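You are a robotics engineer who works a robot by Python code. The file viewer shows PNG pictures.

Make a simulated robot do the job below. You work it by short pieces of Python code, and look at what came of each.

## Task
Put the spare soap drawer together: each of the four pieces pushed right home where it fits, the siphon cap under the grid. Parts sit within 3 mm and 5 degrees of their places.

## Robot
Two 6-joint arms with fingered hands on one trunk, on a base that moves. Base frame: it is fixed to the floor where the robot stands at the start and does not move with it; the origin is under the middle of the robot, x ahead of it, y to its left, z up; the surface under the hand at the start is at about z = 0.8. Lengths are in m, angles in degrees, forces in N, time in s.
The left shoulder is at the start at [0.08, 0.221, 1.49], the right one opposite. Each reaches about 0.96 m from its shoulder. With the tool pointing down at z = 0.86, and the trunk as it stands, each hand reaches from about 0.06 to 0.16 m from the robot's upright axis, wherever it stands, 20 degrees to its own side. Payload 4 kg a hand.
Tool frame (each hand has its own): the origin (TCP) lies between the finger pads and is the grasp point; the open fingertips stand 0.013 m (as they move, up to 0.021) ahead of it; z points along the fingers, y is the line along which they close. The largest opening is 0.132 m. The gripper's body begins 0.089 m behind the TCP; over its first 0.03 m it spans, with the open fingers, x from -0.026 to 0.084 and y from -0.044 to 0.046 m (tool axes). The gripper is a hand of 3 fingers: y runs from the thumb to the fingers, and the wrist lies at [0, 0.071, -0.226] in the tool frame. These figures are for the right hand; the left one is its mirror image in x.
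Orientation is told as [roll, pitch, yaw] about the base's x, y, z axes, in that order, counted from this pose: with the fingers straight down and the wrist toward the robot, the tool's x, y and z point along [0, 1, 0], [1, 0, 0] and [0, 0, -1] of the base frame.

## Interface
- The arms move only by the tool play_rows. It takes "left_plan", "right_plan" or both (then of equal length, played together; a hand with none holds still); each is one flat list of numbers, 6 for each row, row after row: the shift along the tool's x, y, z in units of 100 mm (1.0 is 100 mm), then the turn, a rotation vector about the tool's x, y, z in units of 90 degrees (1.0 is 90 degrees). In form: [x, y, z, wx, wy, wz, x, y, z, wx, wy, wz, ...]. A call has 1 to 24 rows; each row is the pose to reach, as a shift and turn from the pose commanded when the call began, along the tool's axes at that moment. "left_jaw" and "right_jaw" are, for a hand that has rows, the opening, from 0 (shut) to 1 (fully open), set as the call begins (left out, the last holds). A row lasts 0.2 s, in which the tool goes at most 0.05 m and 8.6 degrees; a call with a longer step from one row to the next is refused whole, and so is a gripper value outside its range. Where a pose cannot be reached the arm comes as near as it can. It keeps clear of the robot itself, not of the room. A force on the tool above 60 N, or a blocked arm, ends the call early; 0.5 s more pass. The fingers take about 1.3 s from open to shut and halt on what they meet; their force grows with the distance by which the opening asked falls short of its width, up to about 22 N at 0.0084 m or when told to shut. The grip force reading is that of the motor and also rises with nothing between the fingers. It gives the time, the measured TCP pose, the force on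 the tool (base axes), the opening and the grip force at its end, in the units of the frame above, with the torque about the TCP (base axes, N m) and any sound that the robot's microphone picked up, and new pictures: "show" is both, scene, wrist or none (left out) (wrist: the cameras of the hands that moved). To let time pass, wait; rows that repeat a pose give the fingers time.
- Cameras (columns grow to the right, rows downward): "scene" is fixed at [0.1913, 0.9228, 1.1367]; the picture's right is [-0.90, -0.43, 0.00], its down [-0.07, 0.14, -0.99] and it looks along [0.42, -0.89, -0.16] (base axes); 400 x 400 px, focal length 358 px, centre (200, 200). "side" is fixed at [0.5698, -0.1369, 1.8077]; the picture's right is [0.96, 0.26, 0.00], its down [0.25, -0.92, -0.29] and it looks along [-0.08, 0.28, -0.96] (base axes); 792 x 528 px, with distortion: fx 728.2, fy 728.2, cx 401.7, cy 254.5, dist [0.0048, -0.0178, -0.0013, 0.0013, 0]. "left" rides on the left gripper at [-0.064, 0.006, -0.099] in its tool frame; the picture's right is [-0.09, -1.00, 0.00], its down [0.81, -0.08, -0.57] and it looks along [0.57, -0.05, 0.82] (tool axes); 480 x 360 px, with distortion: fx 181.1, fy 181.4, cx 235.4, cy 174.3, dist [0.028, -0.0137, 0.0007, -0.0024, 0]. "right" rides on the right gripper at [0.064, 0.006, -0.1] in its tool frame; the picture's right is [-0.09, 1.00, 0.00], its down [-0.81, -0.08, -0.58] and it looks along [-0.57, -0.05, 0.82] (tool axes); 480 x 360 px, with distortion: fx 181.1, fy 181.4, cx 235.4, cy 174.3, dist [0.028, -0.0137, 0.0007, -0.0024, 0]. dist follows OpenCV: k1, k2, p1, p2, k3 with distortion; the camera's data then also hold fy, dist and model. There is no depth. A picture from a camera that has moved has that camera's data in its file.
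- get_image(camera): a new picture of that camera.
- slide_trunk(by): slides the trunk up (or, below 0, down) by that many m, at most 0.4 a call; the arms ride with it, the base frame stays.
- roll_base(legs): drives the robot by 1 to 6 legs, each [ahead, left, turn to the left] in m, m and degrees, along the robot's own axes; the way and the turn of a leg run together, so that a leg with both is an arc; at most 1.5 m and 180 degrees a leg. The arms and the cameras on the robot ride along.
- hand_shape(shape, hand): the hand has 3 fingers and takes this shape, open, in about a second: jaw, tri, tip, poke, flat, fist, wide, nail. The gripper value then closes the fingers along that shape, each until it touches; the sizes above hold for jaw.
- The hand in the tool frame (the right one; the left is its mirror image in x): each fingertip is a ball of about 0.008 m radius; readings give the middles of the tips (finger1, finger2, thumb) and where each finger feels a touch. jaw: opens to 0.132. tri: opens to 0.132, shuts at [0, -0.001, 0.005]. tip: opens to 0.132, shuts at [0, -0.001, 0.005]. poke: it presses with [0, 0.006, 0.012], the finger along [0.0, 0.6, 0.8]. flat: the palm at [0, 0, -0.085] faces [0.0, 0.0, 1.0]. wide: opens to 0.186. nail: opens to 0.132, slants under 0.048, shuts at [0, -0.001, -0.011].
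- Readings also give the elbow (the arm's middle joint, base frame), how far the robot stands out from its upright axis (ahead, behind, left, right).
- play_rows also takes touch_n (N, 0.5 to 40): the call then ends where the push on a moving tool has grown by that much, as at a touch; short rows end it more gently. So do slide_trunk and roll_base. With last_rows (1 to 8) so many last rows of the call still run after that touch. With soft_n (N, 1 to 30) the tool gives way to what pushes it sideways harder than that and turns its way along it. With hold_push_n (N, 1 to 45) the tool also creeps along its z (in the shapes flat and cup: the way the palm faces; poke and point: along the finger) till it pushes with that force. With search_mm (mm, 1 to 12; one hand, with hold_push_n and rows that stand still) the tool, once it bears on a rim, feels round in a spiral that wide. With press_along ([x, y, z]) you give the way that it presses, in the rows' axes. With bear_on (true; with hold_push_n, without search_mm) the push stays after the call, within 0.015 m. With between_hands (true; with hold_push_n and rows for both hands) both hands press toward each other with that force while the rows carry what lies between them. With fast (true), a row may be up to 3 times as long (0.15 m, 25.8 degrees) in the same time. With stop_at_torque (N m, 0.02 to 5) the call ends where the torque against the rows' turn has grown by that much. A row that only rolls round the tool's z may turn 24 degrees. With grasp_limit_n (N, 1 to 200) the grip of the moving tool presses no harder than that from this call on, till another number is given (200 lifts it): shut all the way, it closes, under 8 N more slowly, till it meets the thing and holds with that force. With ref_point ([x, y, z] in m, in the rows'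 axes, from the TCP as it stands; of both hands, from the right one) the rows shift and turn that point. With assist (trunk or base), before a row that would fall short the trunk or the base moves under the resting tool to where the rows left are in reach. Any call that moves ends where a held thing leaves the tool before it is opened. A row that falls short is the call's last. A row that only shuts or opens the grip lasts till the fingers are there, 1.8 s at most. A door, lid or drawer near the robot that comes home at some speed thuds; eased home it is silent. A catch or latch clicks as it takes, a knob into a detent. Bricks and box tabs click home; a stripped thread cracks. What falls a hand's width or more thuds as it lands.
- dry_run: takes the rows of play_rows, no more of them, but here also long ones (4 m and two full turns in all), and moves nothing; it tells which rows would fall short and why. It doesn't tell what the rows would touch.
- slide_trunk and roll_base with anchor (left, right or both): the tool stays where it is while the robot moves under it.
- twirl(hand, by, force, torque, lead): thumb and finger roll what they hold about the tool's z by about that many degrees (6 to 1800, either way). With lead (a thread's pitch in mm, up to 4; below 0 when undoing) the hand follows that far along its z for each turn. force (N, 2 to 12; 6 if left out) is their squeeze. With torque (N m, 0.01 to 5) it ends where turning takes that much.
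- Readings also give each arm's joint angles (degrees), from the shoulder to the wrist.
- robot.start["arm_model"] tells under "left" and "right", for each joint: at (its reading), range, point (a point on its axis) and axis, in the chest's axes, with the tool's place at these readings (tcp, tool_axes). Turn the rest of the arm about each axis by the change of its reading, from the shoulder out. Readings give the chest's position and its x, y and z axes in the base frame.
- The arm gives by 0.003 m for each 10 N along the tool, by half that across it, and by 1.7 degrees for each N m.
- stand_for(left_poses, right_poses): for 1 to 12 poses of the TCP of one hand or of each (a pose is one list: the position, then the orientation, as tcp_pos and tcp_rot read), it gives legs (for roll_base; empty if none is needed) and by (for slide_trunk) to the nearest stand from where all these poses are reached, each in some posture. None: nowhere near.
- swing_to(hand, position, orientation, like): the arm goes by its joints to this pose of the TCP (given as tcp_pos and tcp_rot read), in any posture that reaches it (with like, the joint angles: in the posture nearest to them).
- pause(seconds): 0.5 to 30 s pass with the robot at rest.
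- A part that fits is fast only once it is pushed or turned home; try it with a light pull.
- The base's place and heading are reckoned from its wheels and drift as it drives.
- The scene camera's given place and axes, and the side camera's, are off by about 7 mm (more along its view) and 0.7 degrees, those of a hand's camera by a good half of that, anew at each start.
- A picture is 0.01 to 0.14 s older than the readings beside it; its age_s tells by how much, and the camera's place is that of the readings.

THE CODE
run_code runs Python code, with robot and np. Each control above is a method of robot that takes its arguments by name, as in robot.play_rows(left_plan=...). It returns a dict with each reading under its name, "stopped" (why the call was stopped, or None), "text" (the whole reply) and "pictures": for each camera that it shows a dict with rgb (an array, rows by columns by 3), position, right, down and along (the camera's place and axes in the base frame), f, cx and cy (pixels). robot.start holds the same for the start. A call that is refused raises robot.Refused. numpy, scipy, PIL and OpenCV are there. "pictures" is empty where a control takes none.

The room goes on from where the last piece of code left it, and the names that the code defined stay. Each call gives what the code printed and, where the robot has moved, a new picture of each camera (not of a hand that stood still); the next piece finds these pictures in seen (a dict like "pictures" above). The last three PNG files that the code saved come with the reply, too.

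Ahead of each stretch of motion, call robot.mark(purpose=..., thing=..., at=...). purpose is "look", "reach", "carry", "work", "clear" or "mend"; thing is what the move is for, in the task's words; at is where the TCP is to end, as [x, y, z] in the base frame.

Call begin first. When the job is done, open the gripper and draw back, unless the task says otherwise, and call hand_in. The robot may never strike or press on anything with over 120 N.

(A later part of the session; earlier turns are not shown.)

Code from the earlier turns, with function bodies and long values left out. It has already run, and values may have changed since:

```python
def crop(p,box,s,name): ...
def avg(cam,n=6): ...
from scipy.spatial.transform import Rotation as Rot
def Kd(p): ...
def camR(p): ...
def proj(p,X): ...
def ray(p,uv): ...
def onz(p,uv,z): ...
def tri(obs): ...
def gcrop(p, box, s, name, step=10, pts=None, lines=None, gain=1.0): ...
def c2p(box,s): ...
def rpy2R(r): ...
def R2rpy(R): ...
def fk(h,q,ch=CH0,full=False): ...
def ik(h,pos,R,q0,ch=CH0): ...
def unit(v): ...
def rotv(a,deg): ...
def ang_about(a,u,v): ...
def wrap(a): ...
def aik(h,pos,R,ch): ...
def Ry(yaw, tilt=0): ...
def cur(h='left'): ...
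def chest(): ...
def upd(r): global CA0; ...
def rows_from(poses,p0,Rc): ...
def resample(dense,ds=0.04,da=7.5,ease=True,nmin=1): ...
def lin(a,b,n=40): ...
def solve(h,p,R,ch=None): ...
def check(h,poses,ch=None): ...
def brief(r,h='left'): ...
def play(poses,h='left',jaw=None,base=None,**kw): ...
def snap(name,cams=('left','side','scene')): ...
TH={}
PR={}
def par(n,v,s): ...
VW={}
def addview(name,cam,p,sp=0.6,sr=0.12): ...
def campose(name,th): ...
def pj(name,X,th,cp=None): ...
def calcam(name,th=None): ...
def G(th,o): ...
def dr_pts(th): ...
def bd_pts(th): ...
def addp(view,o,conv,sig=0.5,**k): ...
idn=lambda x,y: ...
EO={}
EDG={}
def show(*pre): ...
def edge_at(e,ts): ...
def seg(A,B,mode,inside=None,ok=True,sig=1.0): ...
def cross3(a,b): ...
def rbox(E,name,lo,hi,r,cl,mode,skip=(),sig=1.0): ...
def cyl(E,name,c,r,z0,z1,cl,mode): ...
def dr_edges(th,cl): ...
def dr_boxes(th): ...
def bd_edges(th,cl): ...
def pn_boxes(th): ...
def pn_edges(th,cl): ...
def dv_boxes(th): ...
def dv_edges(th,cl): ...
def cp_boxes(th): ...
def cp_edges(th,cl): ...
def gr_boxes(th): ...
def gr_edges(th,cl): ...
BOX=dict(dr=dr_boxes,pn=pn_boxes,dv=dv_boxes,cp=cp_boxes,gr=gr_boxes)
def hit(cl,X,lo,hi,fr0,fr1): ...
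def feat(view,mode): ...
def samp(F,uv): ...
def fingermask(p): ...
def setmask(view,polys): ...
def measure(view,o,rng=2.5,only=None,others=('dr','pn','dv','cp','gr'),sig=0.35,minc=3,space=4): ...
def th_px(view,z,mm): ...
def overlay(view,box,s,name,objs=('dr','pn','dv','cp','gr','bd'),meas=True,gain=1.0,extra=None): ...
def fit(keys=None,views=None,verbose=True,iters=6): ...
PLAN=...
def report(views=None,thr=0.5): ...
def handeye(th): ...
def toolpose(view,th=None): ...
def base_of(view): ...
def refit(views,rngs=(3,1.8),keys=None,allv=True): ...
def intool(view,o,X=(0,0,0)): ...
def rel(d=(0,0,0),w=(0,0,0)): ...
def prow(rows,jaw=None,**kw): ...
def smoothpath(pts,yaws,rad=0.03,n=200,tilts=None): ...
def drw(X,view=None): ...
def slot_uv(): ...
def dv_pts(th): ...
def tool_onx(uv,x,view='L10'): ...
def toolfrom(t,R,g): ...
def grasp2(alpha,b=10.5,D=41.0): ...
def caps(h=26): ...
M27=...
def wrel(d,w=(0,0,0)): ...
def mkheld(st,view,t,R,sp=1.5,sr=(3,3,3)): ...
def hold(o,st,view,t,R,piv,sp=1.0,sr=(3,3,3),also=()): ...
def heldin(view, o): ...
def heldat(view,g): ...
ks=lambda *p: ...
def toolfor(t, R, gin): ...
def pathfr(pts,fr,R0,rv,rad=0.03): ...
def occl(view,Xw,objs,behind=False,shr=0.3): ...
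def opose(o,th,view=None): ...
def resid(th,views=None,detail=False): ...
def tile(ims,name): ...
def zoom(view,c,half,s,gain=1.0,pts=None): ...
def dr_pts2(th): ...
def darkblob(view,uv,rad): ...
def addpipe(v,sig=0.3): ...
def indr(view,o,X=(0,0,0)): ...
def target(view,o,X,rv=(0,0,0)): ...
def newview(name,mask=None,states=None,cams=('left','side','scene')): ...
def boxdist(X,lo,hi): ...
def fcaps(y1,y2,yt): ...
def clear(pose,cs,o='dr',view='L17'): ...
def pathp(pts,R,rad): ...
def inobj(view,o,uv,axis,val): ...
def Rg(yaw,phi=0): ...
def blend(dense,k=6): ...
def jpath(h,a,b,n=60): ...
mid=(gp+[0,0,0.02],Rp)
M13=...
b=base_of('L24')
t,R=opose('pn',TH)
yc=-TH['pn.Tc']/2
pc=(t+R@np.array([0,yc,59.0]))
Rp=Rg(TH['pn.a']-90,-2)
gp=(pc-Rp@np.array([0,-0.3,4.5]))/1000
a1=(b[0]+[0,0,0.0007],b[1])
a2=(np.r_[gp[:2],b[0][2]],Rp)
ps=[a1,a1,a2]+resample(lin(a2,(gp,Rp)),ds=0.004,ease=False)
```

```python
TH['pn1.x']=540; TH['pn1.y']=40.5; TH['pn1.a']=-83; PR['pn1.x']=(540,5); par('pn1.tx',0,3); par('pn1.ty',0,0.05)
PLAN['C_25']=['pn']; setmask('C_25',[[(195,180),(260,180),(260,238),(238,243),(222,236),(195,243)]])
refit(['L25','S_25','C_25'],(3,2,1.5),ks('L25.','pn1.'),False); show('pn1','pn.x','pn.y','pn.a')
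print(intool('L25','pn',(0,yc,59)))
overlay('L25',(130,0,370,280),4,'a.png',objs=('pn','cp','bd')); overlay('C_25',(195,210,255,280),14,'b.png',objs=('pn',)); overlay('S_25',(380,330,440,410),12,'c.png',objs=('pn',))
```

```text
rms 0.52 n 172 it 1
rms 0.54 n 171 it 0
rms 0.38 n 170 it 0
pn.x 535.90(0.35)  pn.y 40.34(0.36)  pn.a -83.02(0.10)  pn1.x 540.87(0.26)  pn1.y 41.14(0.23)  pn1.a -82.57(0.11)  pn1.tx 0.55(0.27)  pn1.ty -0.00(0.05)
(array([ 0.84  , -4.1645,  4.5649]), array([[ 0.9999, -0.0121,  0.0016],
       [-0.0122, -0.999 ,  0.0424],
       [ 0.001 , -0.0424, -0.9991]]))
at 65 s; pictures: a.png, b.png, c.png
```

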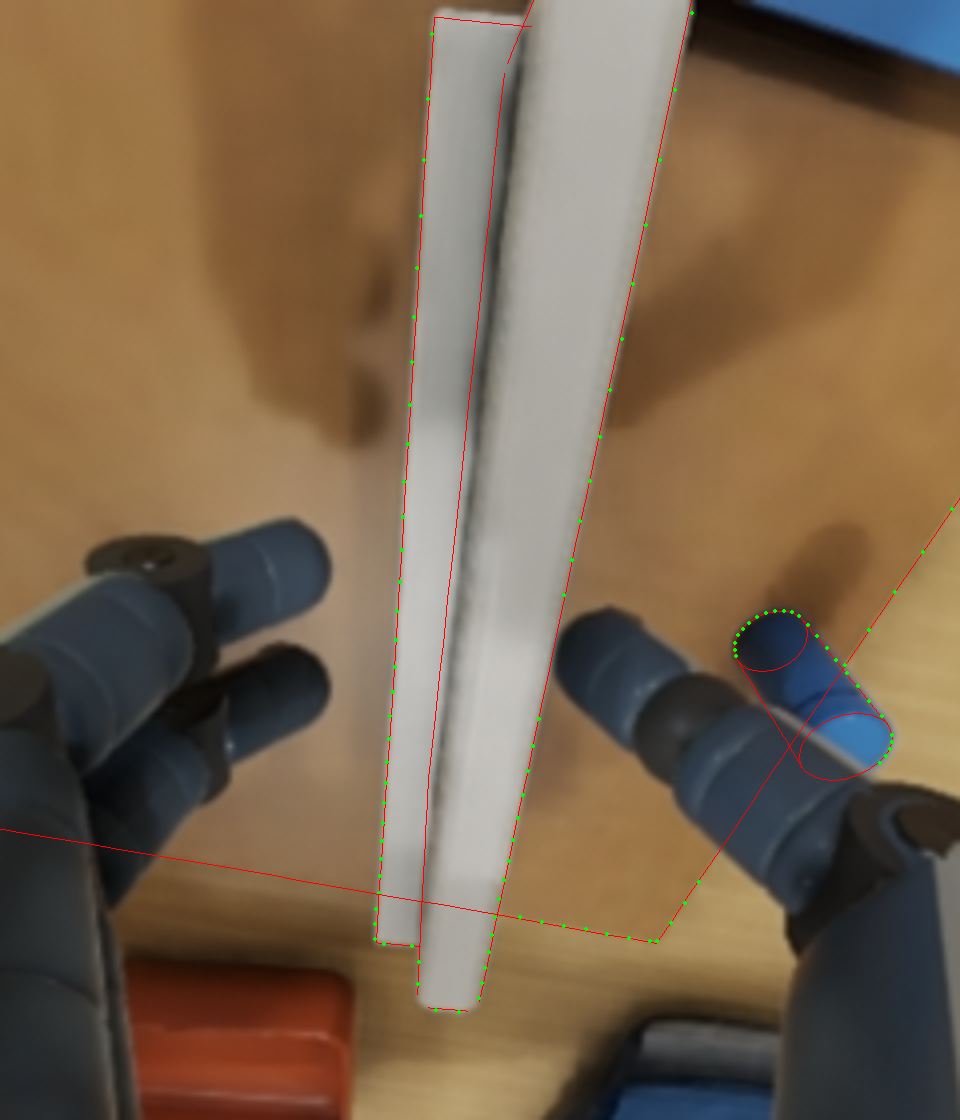

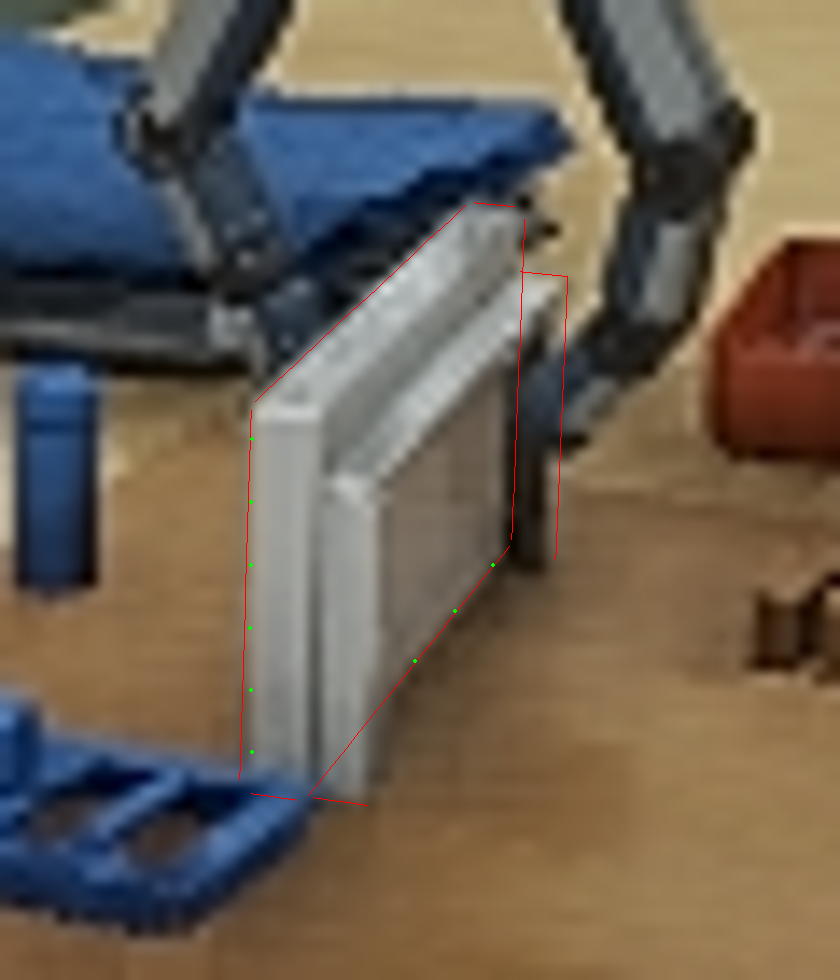

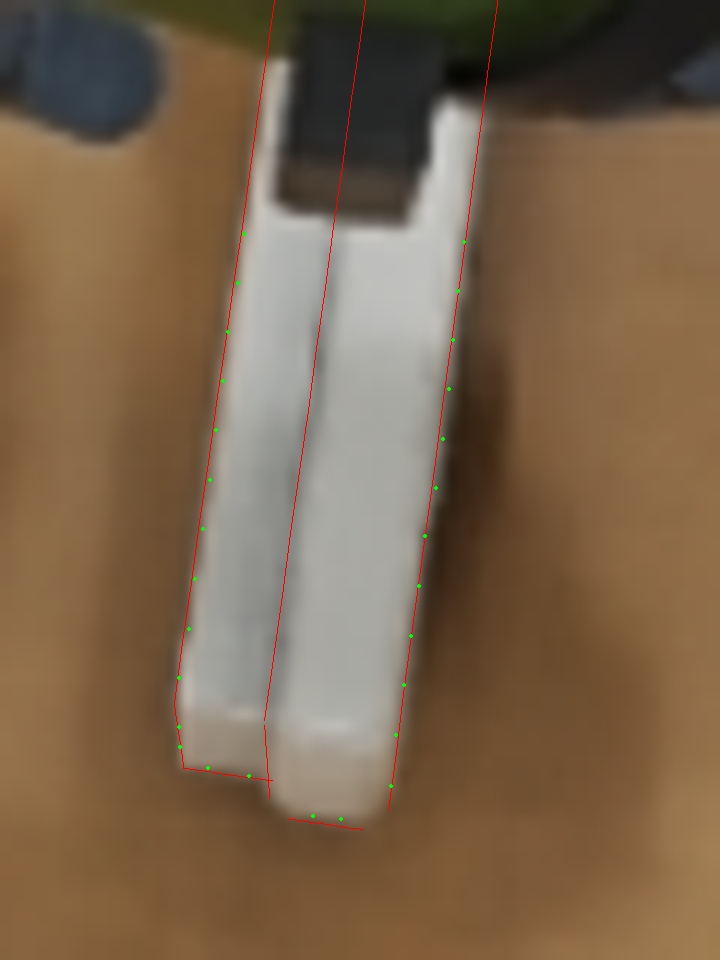

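```python
prow([rel((0.3,-3.8,0),(0,0,-0.7))]*2)
r=prow([rel()]*5,jaw=0,grasp_limit_n=7.8)
M23=[[(143,132),(205,125),(222,135),(222,185),(172,225),(158,250),(175,360),(45,360),(78,170)],[(257,155),(277,146),(345,190),(398,208),(420,360),(310,360),(318,230),(260,180)]]
newview('26',M23); PLAN['L26']=['cp','bd']; refit(['L26'],(2.5,1.5),ks('L26.'),False)
print(intool('L26','pn',(0,yc,59)))
overlay('L26',(130,0,370,280),4,'a.png',objs=('pn','cp','bd'));overlay('C_26',(195,210,255,280),14,'b.png',objs=('pn',))
```

```text
t 65.6 pos [0.5335, 0.0414, 0.8732] rot [0.1, -2.0, -172.4] F [-0.9, -0.2, -0.4] M [0.01, 0.01, -0.03] gap 0.0374 grip 0.0 
 q [-17.5, -0.8, 0.0, 122.2, -15.1, -86.1, -158.8] chest [0.0638, -0.0852, 1.3308] stopped None
  > left_fingertips: [[-0.0117, 0.0268, 0.0055], [0.0121, 0.0271, 0.005], [0.0003, -0.0279, 0.0041]]
  > left joints allow a turn about the tool's z of: [10.0, -60.0]
  > stops so far: 1
t 67.8 pos [0.5335, 0.0413, 0.8732] rot [0.1, -2.0, -172.3] F [-0.4, 0.3, -0.2] M [0.01, -0.01, -0.01] gap 0.0196 grip 7.8 
 q [-17.5, -0.8, 0.0, 122.2, -15.2, -86.1, -158.7] chest [0.0637, -0.0852, 1.3308] stopped None
  > left_mean force: [0.05, -0.08, 0.22]
  > left_fingertips: [[-0.012, 0.0174, 0.005], [0.0112, 0.0167, 0.0046], [-0.0001, -0.02, 0.0039]]
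  > left_touch: [[-0.0109, 0.0109, 0.0048], [0.0117, 0.0106, 0.0049], [-0.0004, -0.0136, 0.0041]]
  > left joints allow a turn about the tool's z of: [10.0, -60.0]
  > stops so far: 1
rms 0.28 n 63 it 1
rms 0.29 n 63 it 0
(array([ 1.0021, -0.268 ,  4.3355]), array([[ 1.    ,  0.0027,  0.0014],
       [ 0.0026, -0.999 ,  0.0446],
       [ 0.0015, -0.0446, -0.999 ]]))
at 68 s; pictures: scene, left, side, a.png, b.png
```

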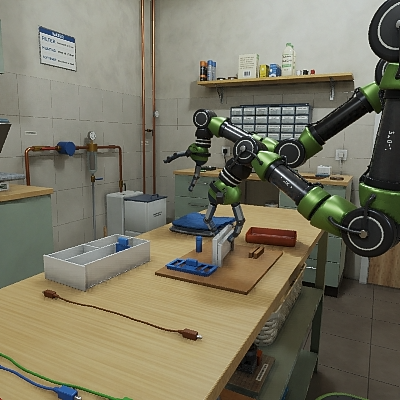

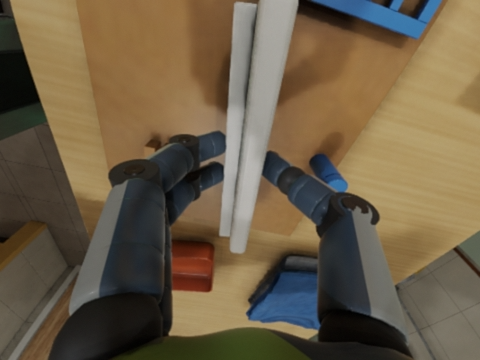

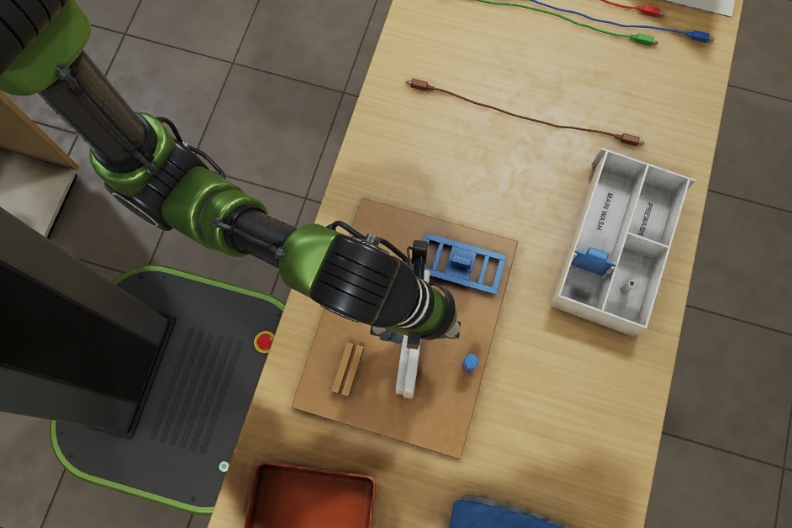

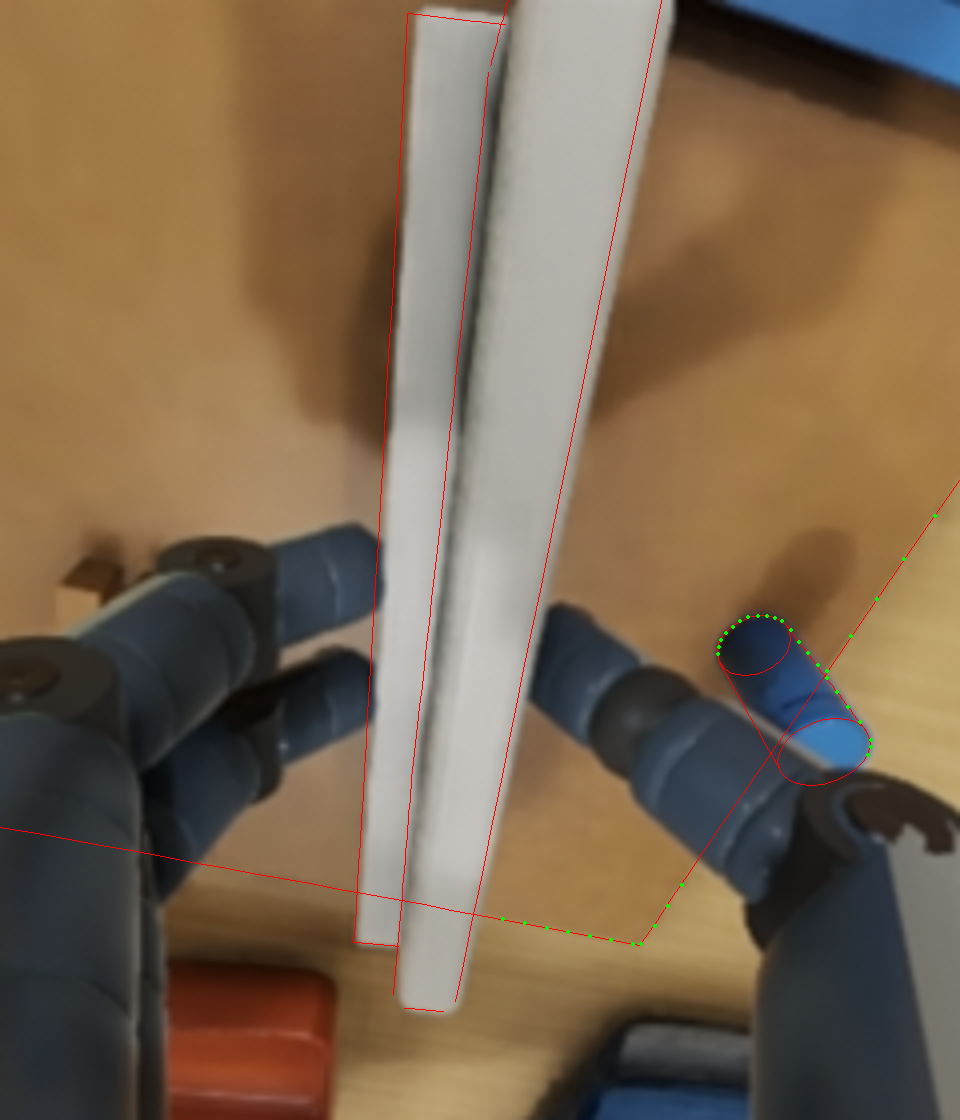

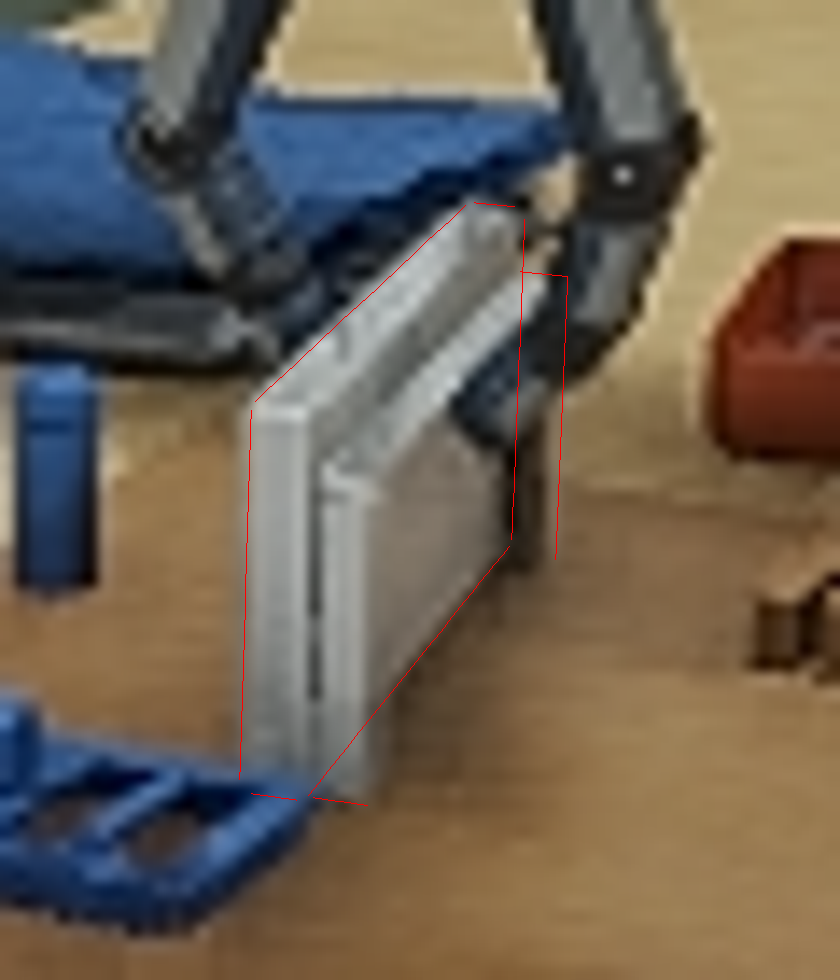

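```python
g26=heldin('L26','pn')
robot.mark(purpose="carry",thing="front panel",at=[0.796,0.369,0.867])
r=prow([wrel((0,0,z)) for z in(1.5,5,11,18,25)])
STATE={'dv':'dv2','pn':'pnA'}
newview('27',M23); hold('pn','pnA','L27',*heldat('L27',g26),(0,yc,59),1.0,(2,1.5,1.5))
setmask('S_27',[[(300,200),(480,200),(480,345),(300,345)]]); setmask('C_27',[[(195,170),(260,170),(260,228),(238,233),(222,226),(195,233)]])
PLAN.update({'L27':['pn','cp','bd'],'S_27':['pn'],'C_27':['pn']}); refit(['L27','S_27','C_27'],(3,2,1.5),ks('L27.','pnA.'),False); show('pnA')
print(intool('L27','pn',(0,yc,59)))
overlay('L27',(130,0,370,280),4,'a.png',objs=('pn','cp','bd'));overlay('C_27',(195,200,255,270),14,'b.png',objs=('pn',))
```

```text
t 69.3 pos [0.5332, 0.0409, 0.8963] rot [0.1, -2.0, -172.3] F [-0.3, 0.0, -1.4] M [0.01, -0.01, 0.04] gap 0.0194 grip 7.6 
 q [-17.6, 0.9, 0.0, 124.8, -15.2, -90.4, -159.8] chest [0.0638, -0.0852, 1.3308] stopped None
  > left_fingertips: [[-0.012, 0.0174, 0.005], [0.0112, 0.0167, 0.0046], [-0.0001, -0.02, 0.0039]]
  > left_touch: [[-0.0107, 0.0098, 0.0051], [0.0122, 0.0105, 0.0051], [-0.0006, -0.0128, 0.0041]]
  > left joints allow a turn about the tool's z of: [10.0, -50.0]
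  > stops so far: 1
rms 0.53 n 164 it 1
rms 0.64 n 172 it 1
rms 0.64 n 172 it 0
pnA.cx 4.67(0.09)  pnA.cy -7.83(0.25)  pnA.cz 122.29(0.22)  pnA.r0 -0.13(0.25)  pnA.r1 0.11(0.29)  pnA.r2 -0.04(0.08)
(array([ 0.4165, -1.3315,  3.6178]), array([[ 1.    ,  0.0033,  0.0033],
       [ 0.0032, -0.9991,  0.0422],
       [ 0.0034, -0.0422, -0.9991]]))
at 69 s; pictures: scene, left, side, a.png, b.png
```

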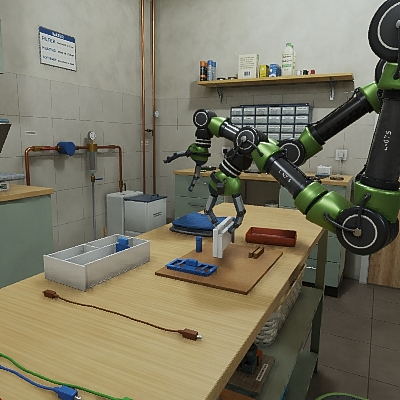

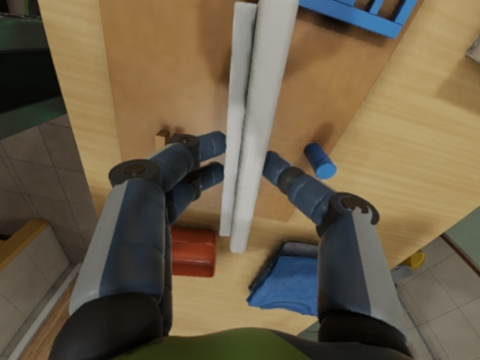

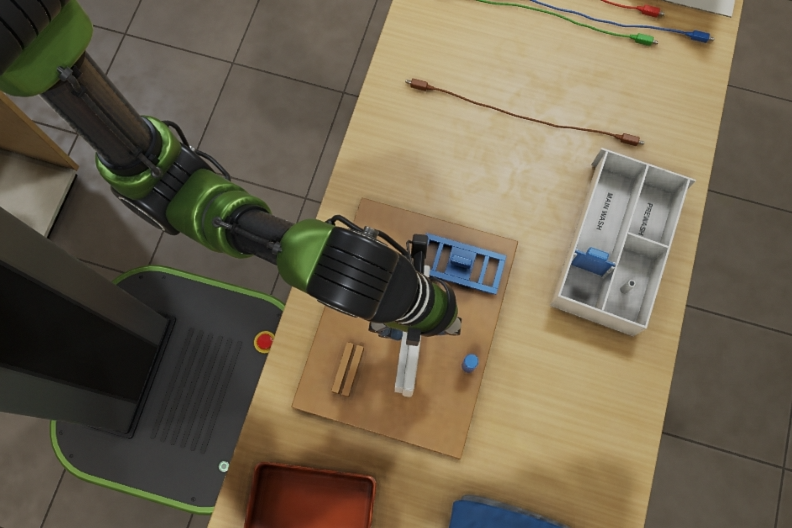

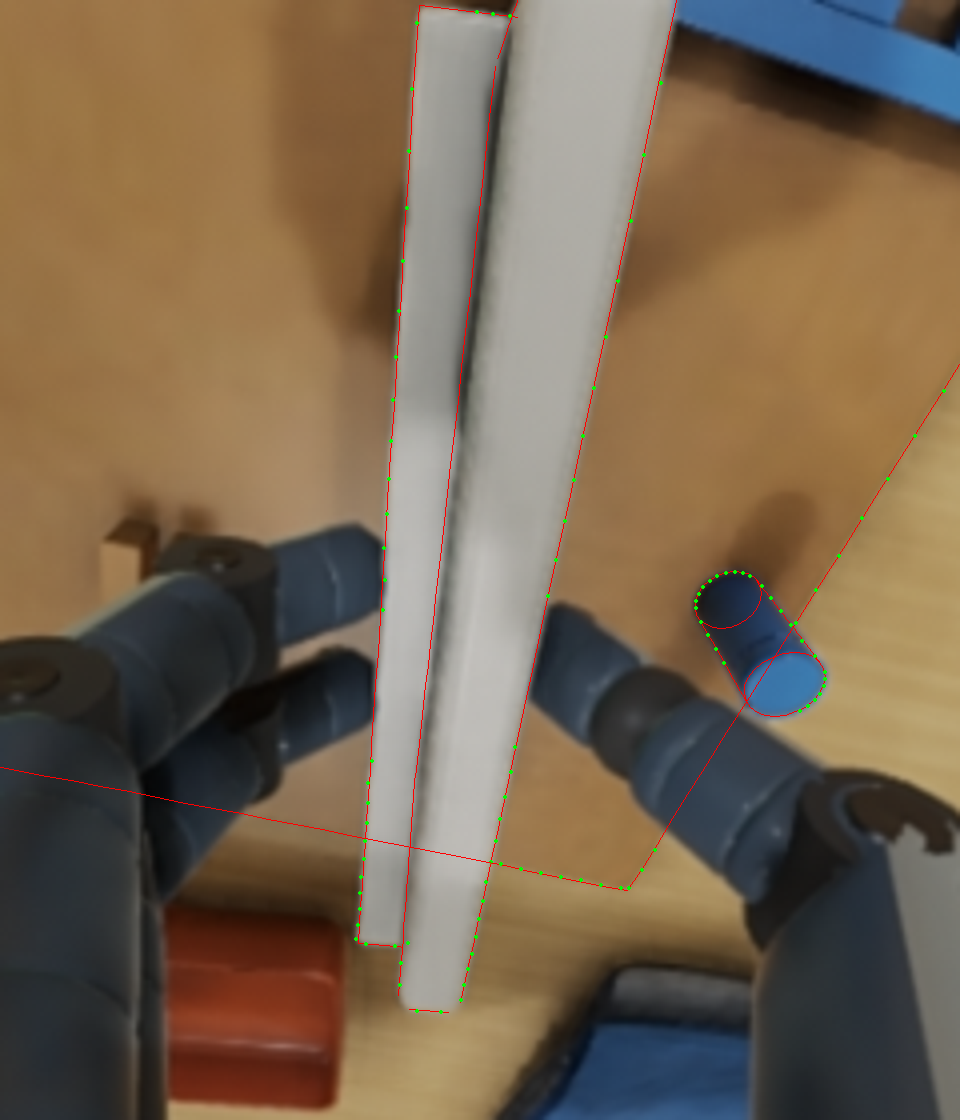

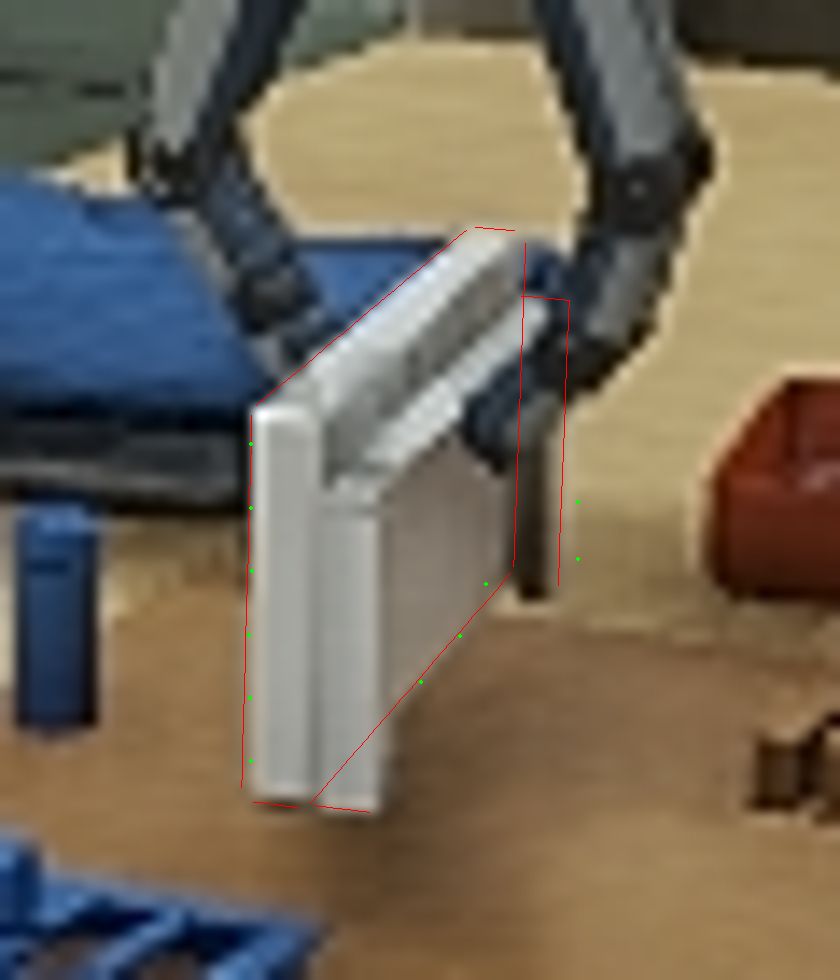

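```python
SLOT=-8.95
def pn_v(): return TH['dr.L']/2-TH['dr.tf']/2-SLOT
b=base_of('L27'); gA=heldin('L27','pn'); td,Rd=opose('dr',TH)
end=toolfor(td+Rd@np.array([0,pn_v(),68]),Rd,gA); rv=Rot.from_matrix(end[1]@b[1].T).as_rotvec(); print(end[0],np.degrees(rv))
ps=resample(pathfr([b[0],b[0]+[0.005,0.012,0.03],[0.575,0.17,0.93],[0.66,0.33,0.942],end[0]+[-0.03,0,0.004],end[0]],[0,0.03,0.33,0.75,1,1],b[1],rv,0.025),ds=0.027,da=6)
def piecepts(o,pose,gin):
    X=np.concatenate([np.array(lo)+(np.array(hi)-np.array(lo))*np.array([[a,b_,0] for a in np.linspace(0,1,15) for b_ in(0,1)]) for lo,hi in BOX[o](TH)])
    return pose[0]*1000+(gin[0]+X@gin[1].T)@pose[1].T
def clearo(Xw,objs,view):
    d={}
    for o in objs:
        t,R=opose(o,TH,view); d[o]=round(min(boxdist((Xw-t)@R,lo,hi).min() for lo,hi in BOX[o](TH)))
    return d
for p,R_ in ps:
    q,mg,sl=solve('left',p,R_); print(p.round(3),round(mg),round(sl*1000),clearo(piecepts('pn',(p,R_),gA),('dr','dv','gr','cp'),'L27'))
dn=toolfor(td+Rd@np.array([0,pn_v(),0]),Rd,gA); print(solve('left',*dn))
t_=robot.dry_run(left_plan=rows_from(ps,*b))['text']; print(t_,len(ps))
if 'every row' in t_:
    play(ps,base=b); newview('28',M23)
    overlay('L28',(40,0,380,300),3.4,'a.png',objs=('pn','dr'));overlay('C_28',(25,195,125,300),9,'b.png',objs=('pn','dr'));overlay('S_28',(590,105,740,225),7,'c.png',objs=('pn','dr'))
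```

```text
[0.7962 0.3678 0.9339] [-0.3288  0.1262 76.889 ]
[0.537 0.045 0.909] 12 319 {'dr': 174, 'dv': 200, 'gr': 27, 'cp': 60}
[0.543 0.064 0.926] 12 324 {'dr': 169, 'dv': 193, 'gr': 37, 'cp': 49}
[0.551 0.089 0.928] 13 321 {'dr': 157, 'dv': 185, 'gr': 35, 'cp': 31}
[0.558 0.114 0.929] 14 316 {'dr': 140, 'dv': 174, 'gr': 32, 'cp': 22}
[0.566 0.139 0.929] 15 309 {'dr': 119, 'dv': 158, 'gr': 31, 'cp': 38}
[0.574 0.164 0.93 ] 17 300 {'dr': 94, 'dv': 136, 'gr': 32, 'cp': 62}
[0.585 0.188 0.931] 18 288 {'dr': 70, 'dv': 110, 'gr': 35, 'cp': 88}
[0.597 0.211 0.933] 18 274 {'dr': 54, 'dv': 80, 'gr': 49, 'cp': 115}
[0.609 0.234 0.935] 19 258 {'dr': 42, 'dv': 51, 'gr': 54, 'cp': 145}
[0.621 0.257 0.937] 19 241 {'dr': 30, 'dv': 32, 'gr': 65, 'cp': 175}
[0.634 0.28  0.938] 19 223 {'dr': 22, 'dv': 33, 'gr': 85, 'cp': 207}
[0.646 0.303 0.94 ] 19 204 {'dr': 19, 'dv': 48, 'gr': 111, 'cp': 238}
[0.661 0.325 0.941] 20 182 {'dr': 20, 'dv': 68, 'gr': 139, 'cp': 270}
[0.683 0.338 0.941] 20 154 {'dr': 20, 'dv': 87, 'gr': 165, 'cp': 297}
[0.708 0.347 0.94 ] 21 125 {'dr': 19, 'dv': 104, 'gr': 174, 'cp': 321}
[0.732 0.356 0.939] 22 95 {'dr': 18, 'dv': 124, 'gr': 180, 'cp': 330}
[0.757 0.364 0.938] 24 66 {'dr': 17, 'dv': 145, 'gr': 186, 'cp': 336}
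[0.783 0.368 0.936] 28 38 {'dr': 15, 'dv': 151, 'gr': 194, 'cp': 342}
[0.796 0.368 0.934] 30 26 {'dr': 13, 'dv': 150, 'gr': 199, 'cp': 345}
(array([  14.6419,   57.6527,    0.    ,   27.1053,  -36.5661,  -73.5197, -102.9844]), np.float64(25.105327310359627), np.float64(0.006143910046713996))
every row is in reach
left fingertips at the last pose, as now bent (base frame): [[0.782, 0.352, 0.931], [0.806, 0.35, 0.931], [0.798, 0.388, 0.93]] 19
t 74.0 pos [0.797, 0.3695, 0.9339] rot [0.3, -2.3, -95.7] F [0.4, -1.6, -1.0] M [-0.01, 0.0, 0.0] gap 0.0193 grip 7.7 
 q [14.7, 53.6, 0.0, 47.2, -34.9, -86.0, -112.4] chest [0.0666, -0.0841, 1.3308] stopped None
  > left_fingertips: [[-0.012, 0.0174, 0.005], [0.0112, 0.0167, 0.0046], [-0.0001, -0.02, 0.0039]]
  > left_touch: [[-0.0107, 0.0108, 0.0047], [0.0122, 0.0103, 0.0053], [-0.0009, -0.0131, 0.0033]]
  > left joints allow a turn about the tool's z of: [50.0, -20.0]
  > stops so far: 1
at 74 s; pictures: scene, left, side, a.png, b.png, c.png
```

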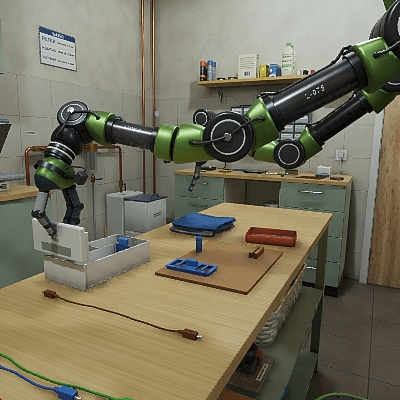

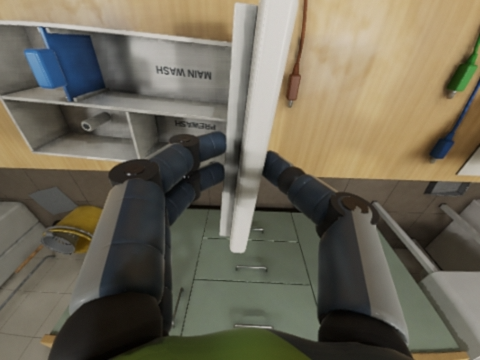

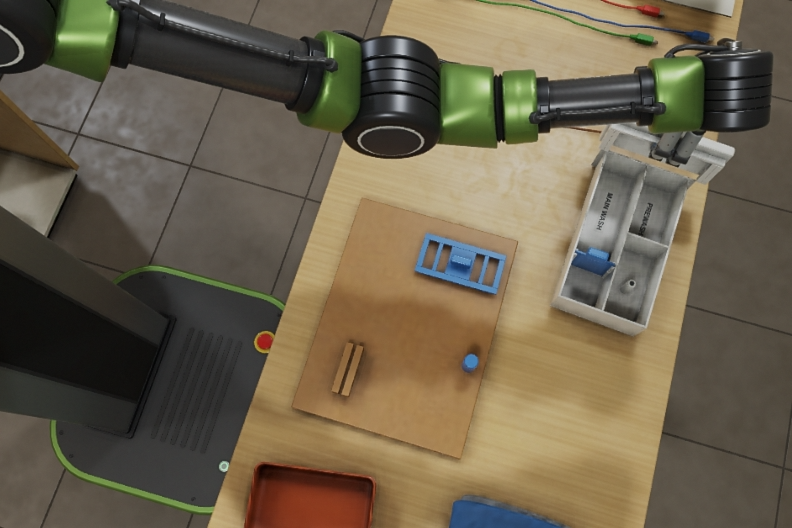

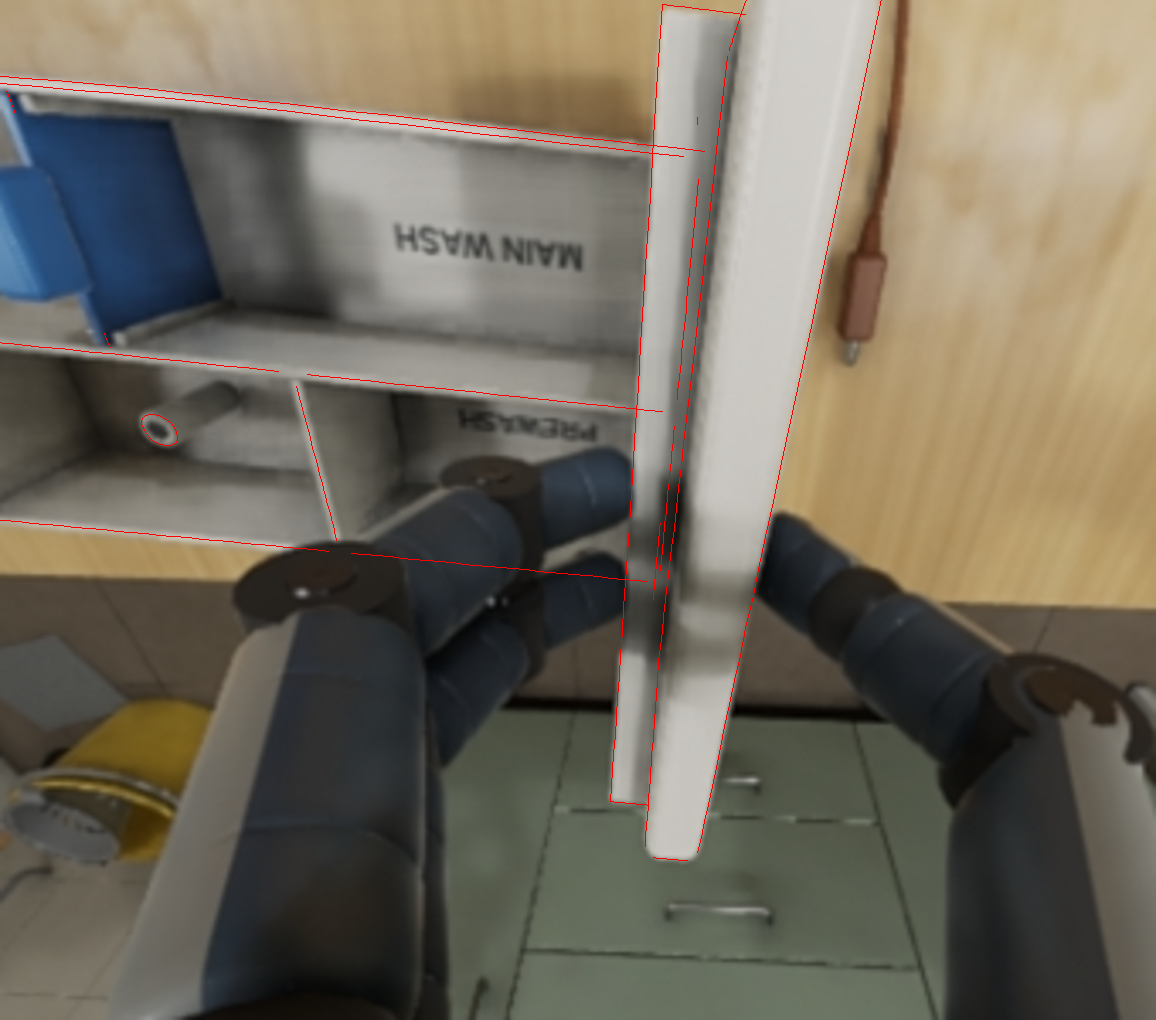

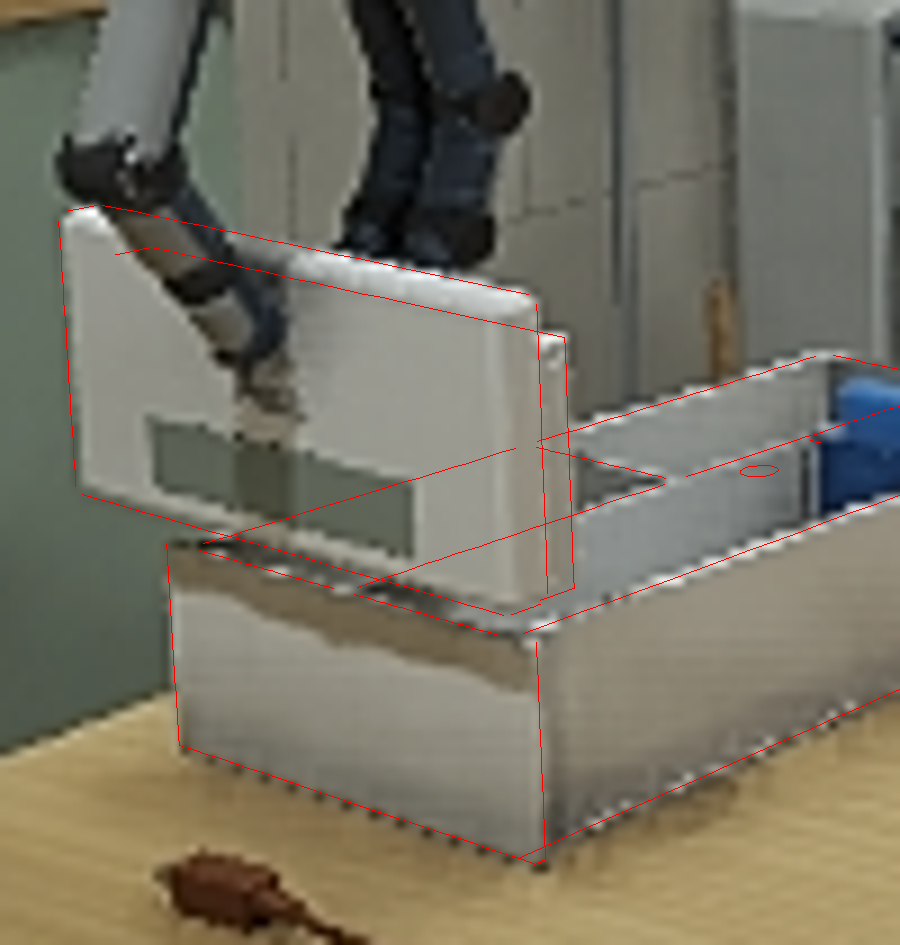

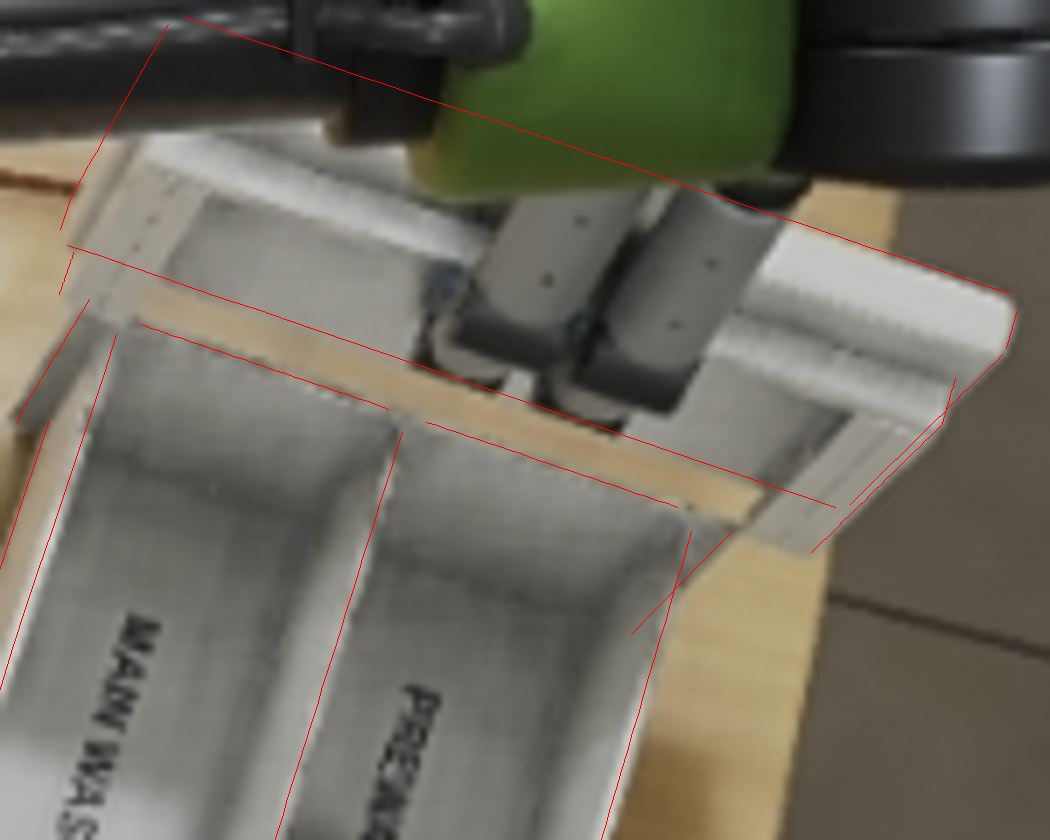

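```python
_feat=feat
def feat(view,mode):
    return _feat(view,VW[view].get('modes',{}).get(mode,mode))
_dre=dr_edges
def dr_edges2(th,cl):
    E=_dre(th,cl); g=G(th,'dr'); e=g.W/2+g.e
    E['wfront']=seg((-e+2,g.L/2,g.H),(e-2,g.L/2,g.H),'blue',np.array([0,-1.,0]),cl[1]<g.L/2 and cl[2]>600,1.0)
    return E
EDG['dr']=dr_edges2
VW['S_28']['modes']={'white':'blue'}
setmask('S_28',[[(580,90),(760,90),(760,133),(706,134),(692,165),(680,170),(648,160),(648,138),(610,127),(580,128)]])
setmask('C_28',[[(25,190),(100,190),(100,227),(58,227),(58,244),(48,244),(33,217),(25,217)]])
addpipe('L28')
PLAN.update({'L28':['pn','dr'],'S_28':['pn','dr'],'C_28':['pn']})
for v in ('C_25','C_27'): PLAN.pop(v); EO.pop((v,'pn'),None)
PR['pn1.tx']=(0,0.01)
for k in('r0','r1'): PR['pnA.'+k]=(0,1.5)
refit(['L28','S_28','C_28','S4'],(2.5,1.5,1.2)); show('z0','dr');show('pn.','pnA','L28')
def pnstat(v):
    print('ends',[indr(v,'pn',(x,SLOT,0))[0].round(2) for x in(-66,66)],'rot',indr(v,'pn')[1].round(2),'flange v',round(TH['dr.L']/2-TH['dr.tf']/2,2))
pnstat('L28'); report(['L28','S_28','C_28','L27','S_27'],0.3)
overlay('C_28',(25,205,105,295),11,'b.png',objs=('pn','dr'));overlay('S_28',(590,115,740,205),7.5,'c.png',objs=('pn','dr')); overlay('L28',(0,0,320,270),3.6,'a.png',objs=('pn','dr','dv'))
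```

```text
L28 [ 87.  126.6] [ 86.6 126.6]
rms 0.46 n 5043 it 1
rms 0.42 n 4993 it 1
rms 0.42 n 4978 it 1
z0 801.86(0.88)  dr.x 785.25(0.37)  dr.y 251.19(0.38)  dr.a -5.62(0.06)  dr.W 123.95(0.33)  dr.L 232.98(0.43)  dr.H 55.88(0.59)  dr.t 2.96(0.27)  dr.um -0.01(0.07)  dr.vc 4.99(0.16)  dr.e 7.00(0.28)  dr.tf 2.77(0.45)  dr.up 30.60(0.20)  dr.vp -56.55(0.23)  dr.hp 37.68(0.68)  dr.vr -45.96(0.37)  dr.fl 2.50(0.50)  dr.g 3.55(0.16)  dr.rd 2.05(0.24)  dr.hr 52.58(1.04)
pn.x 535.62(0.32)  pn.y 40.28(0.32)  pn.a -83.01(0.08)  pn.L 163.80(0.38)  pn.T 13.72(0.19)  pn.H 75.75(0.32)  pn.r 2.70(0.29)  pn.Lc 155.90(0.31)  pn.Tc 10.10(0.11)  pn.Hc 61.88(0.28)  pnA.cx 4.64(0.09)  pnA.cy -8.11(0.24)  pnA.cz 122.70(0.34)  pnA.r0 -0.47(0.21)  pnA.r1 -0.06(0.23)  pnA.r2 -0.06(0.06)  L28.p0 0.07(0.55)  L28.r0 -0.01(0.09)  L28.p1 -0.13(0.46)  L28.r1 0.04(0.08)  L28.p2 0.35(0.37)  L28.r2 0.06(0.06)
ends [array([-63.22, 115.25,  68.87]), array([ 68.78, 114.62,  69.69])] rot [-0.24 -0.35 -0.28] flange v 115.1
{('L27', 'pn', 'px+y-'): (-0.5, 3), ('S_28', 'pn', 'px-z-'): (-0.6, 2), ('S_28', 'pn', 'cx-z-'): (-0.5, 2), ('S_28', 'pn', 'cx+z+'): (0.3, 2), ('S_28', 'dr', 'oy-z-'): (0.8, 21), ('S_28', 'dr', 'ox-z-'): (0.5, 20), ('S_28', 'dr', 'fx+y-'): (0.4, 3), ('C_28', 'pn', 'py+z-'): (-0.7, 4)}
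at 74 s; pictures: b.png, c.png, a.png
```

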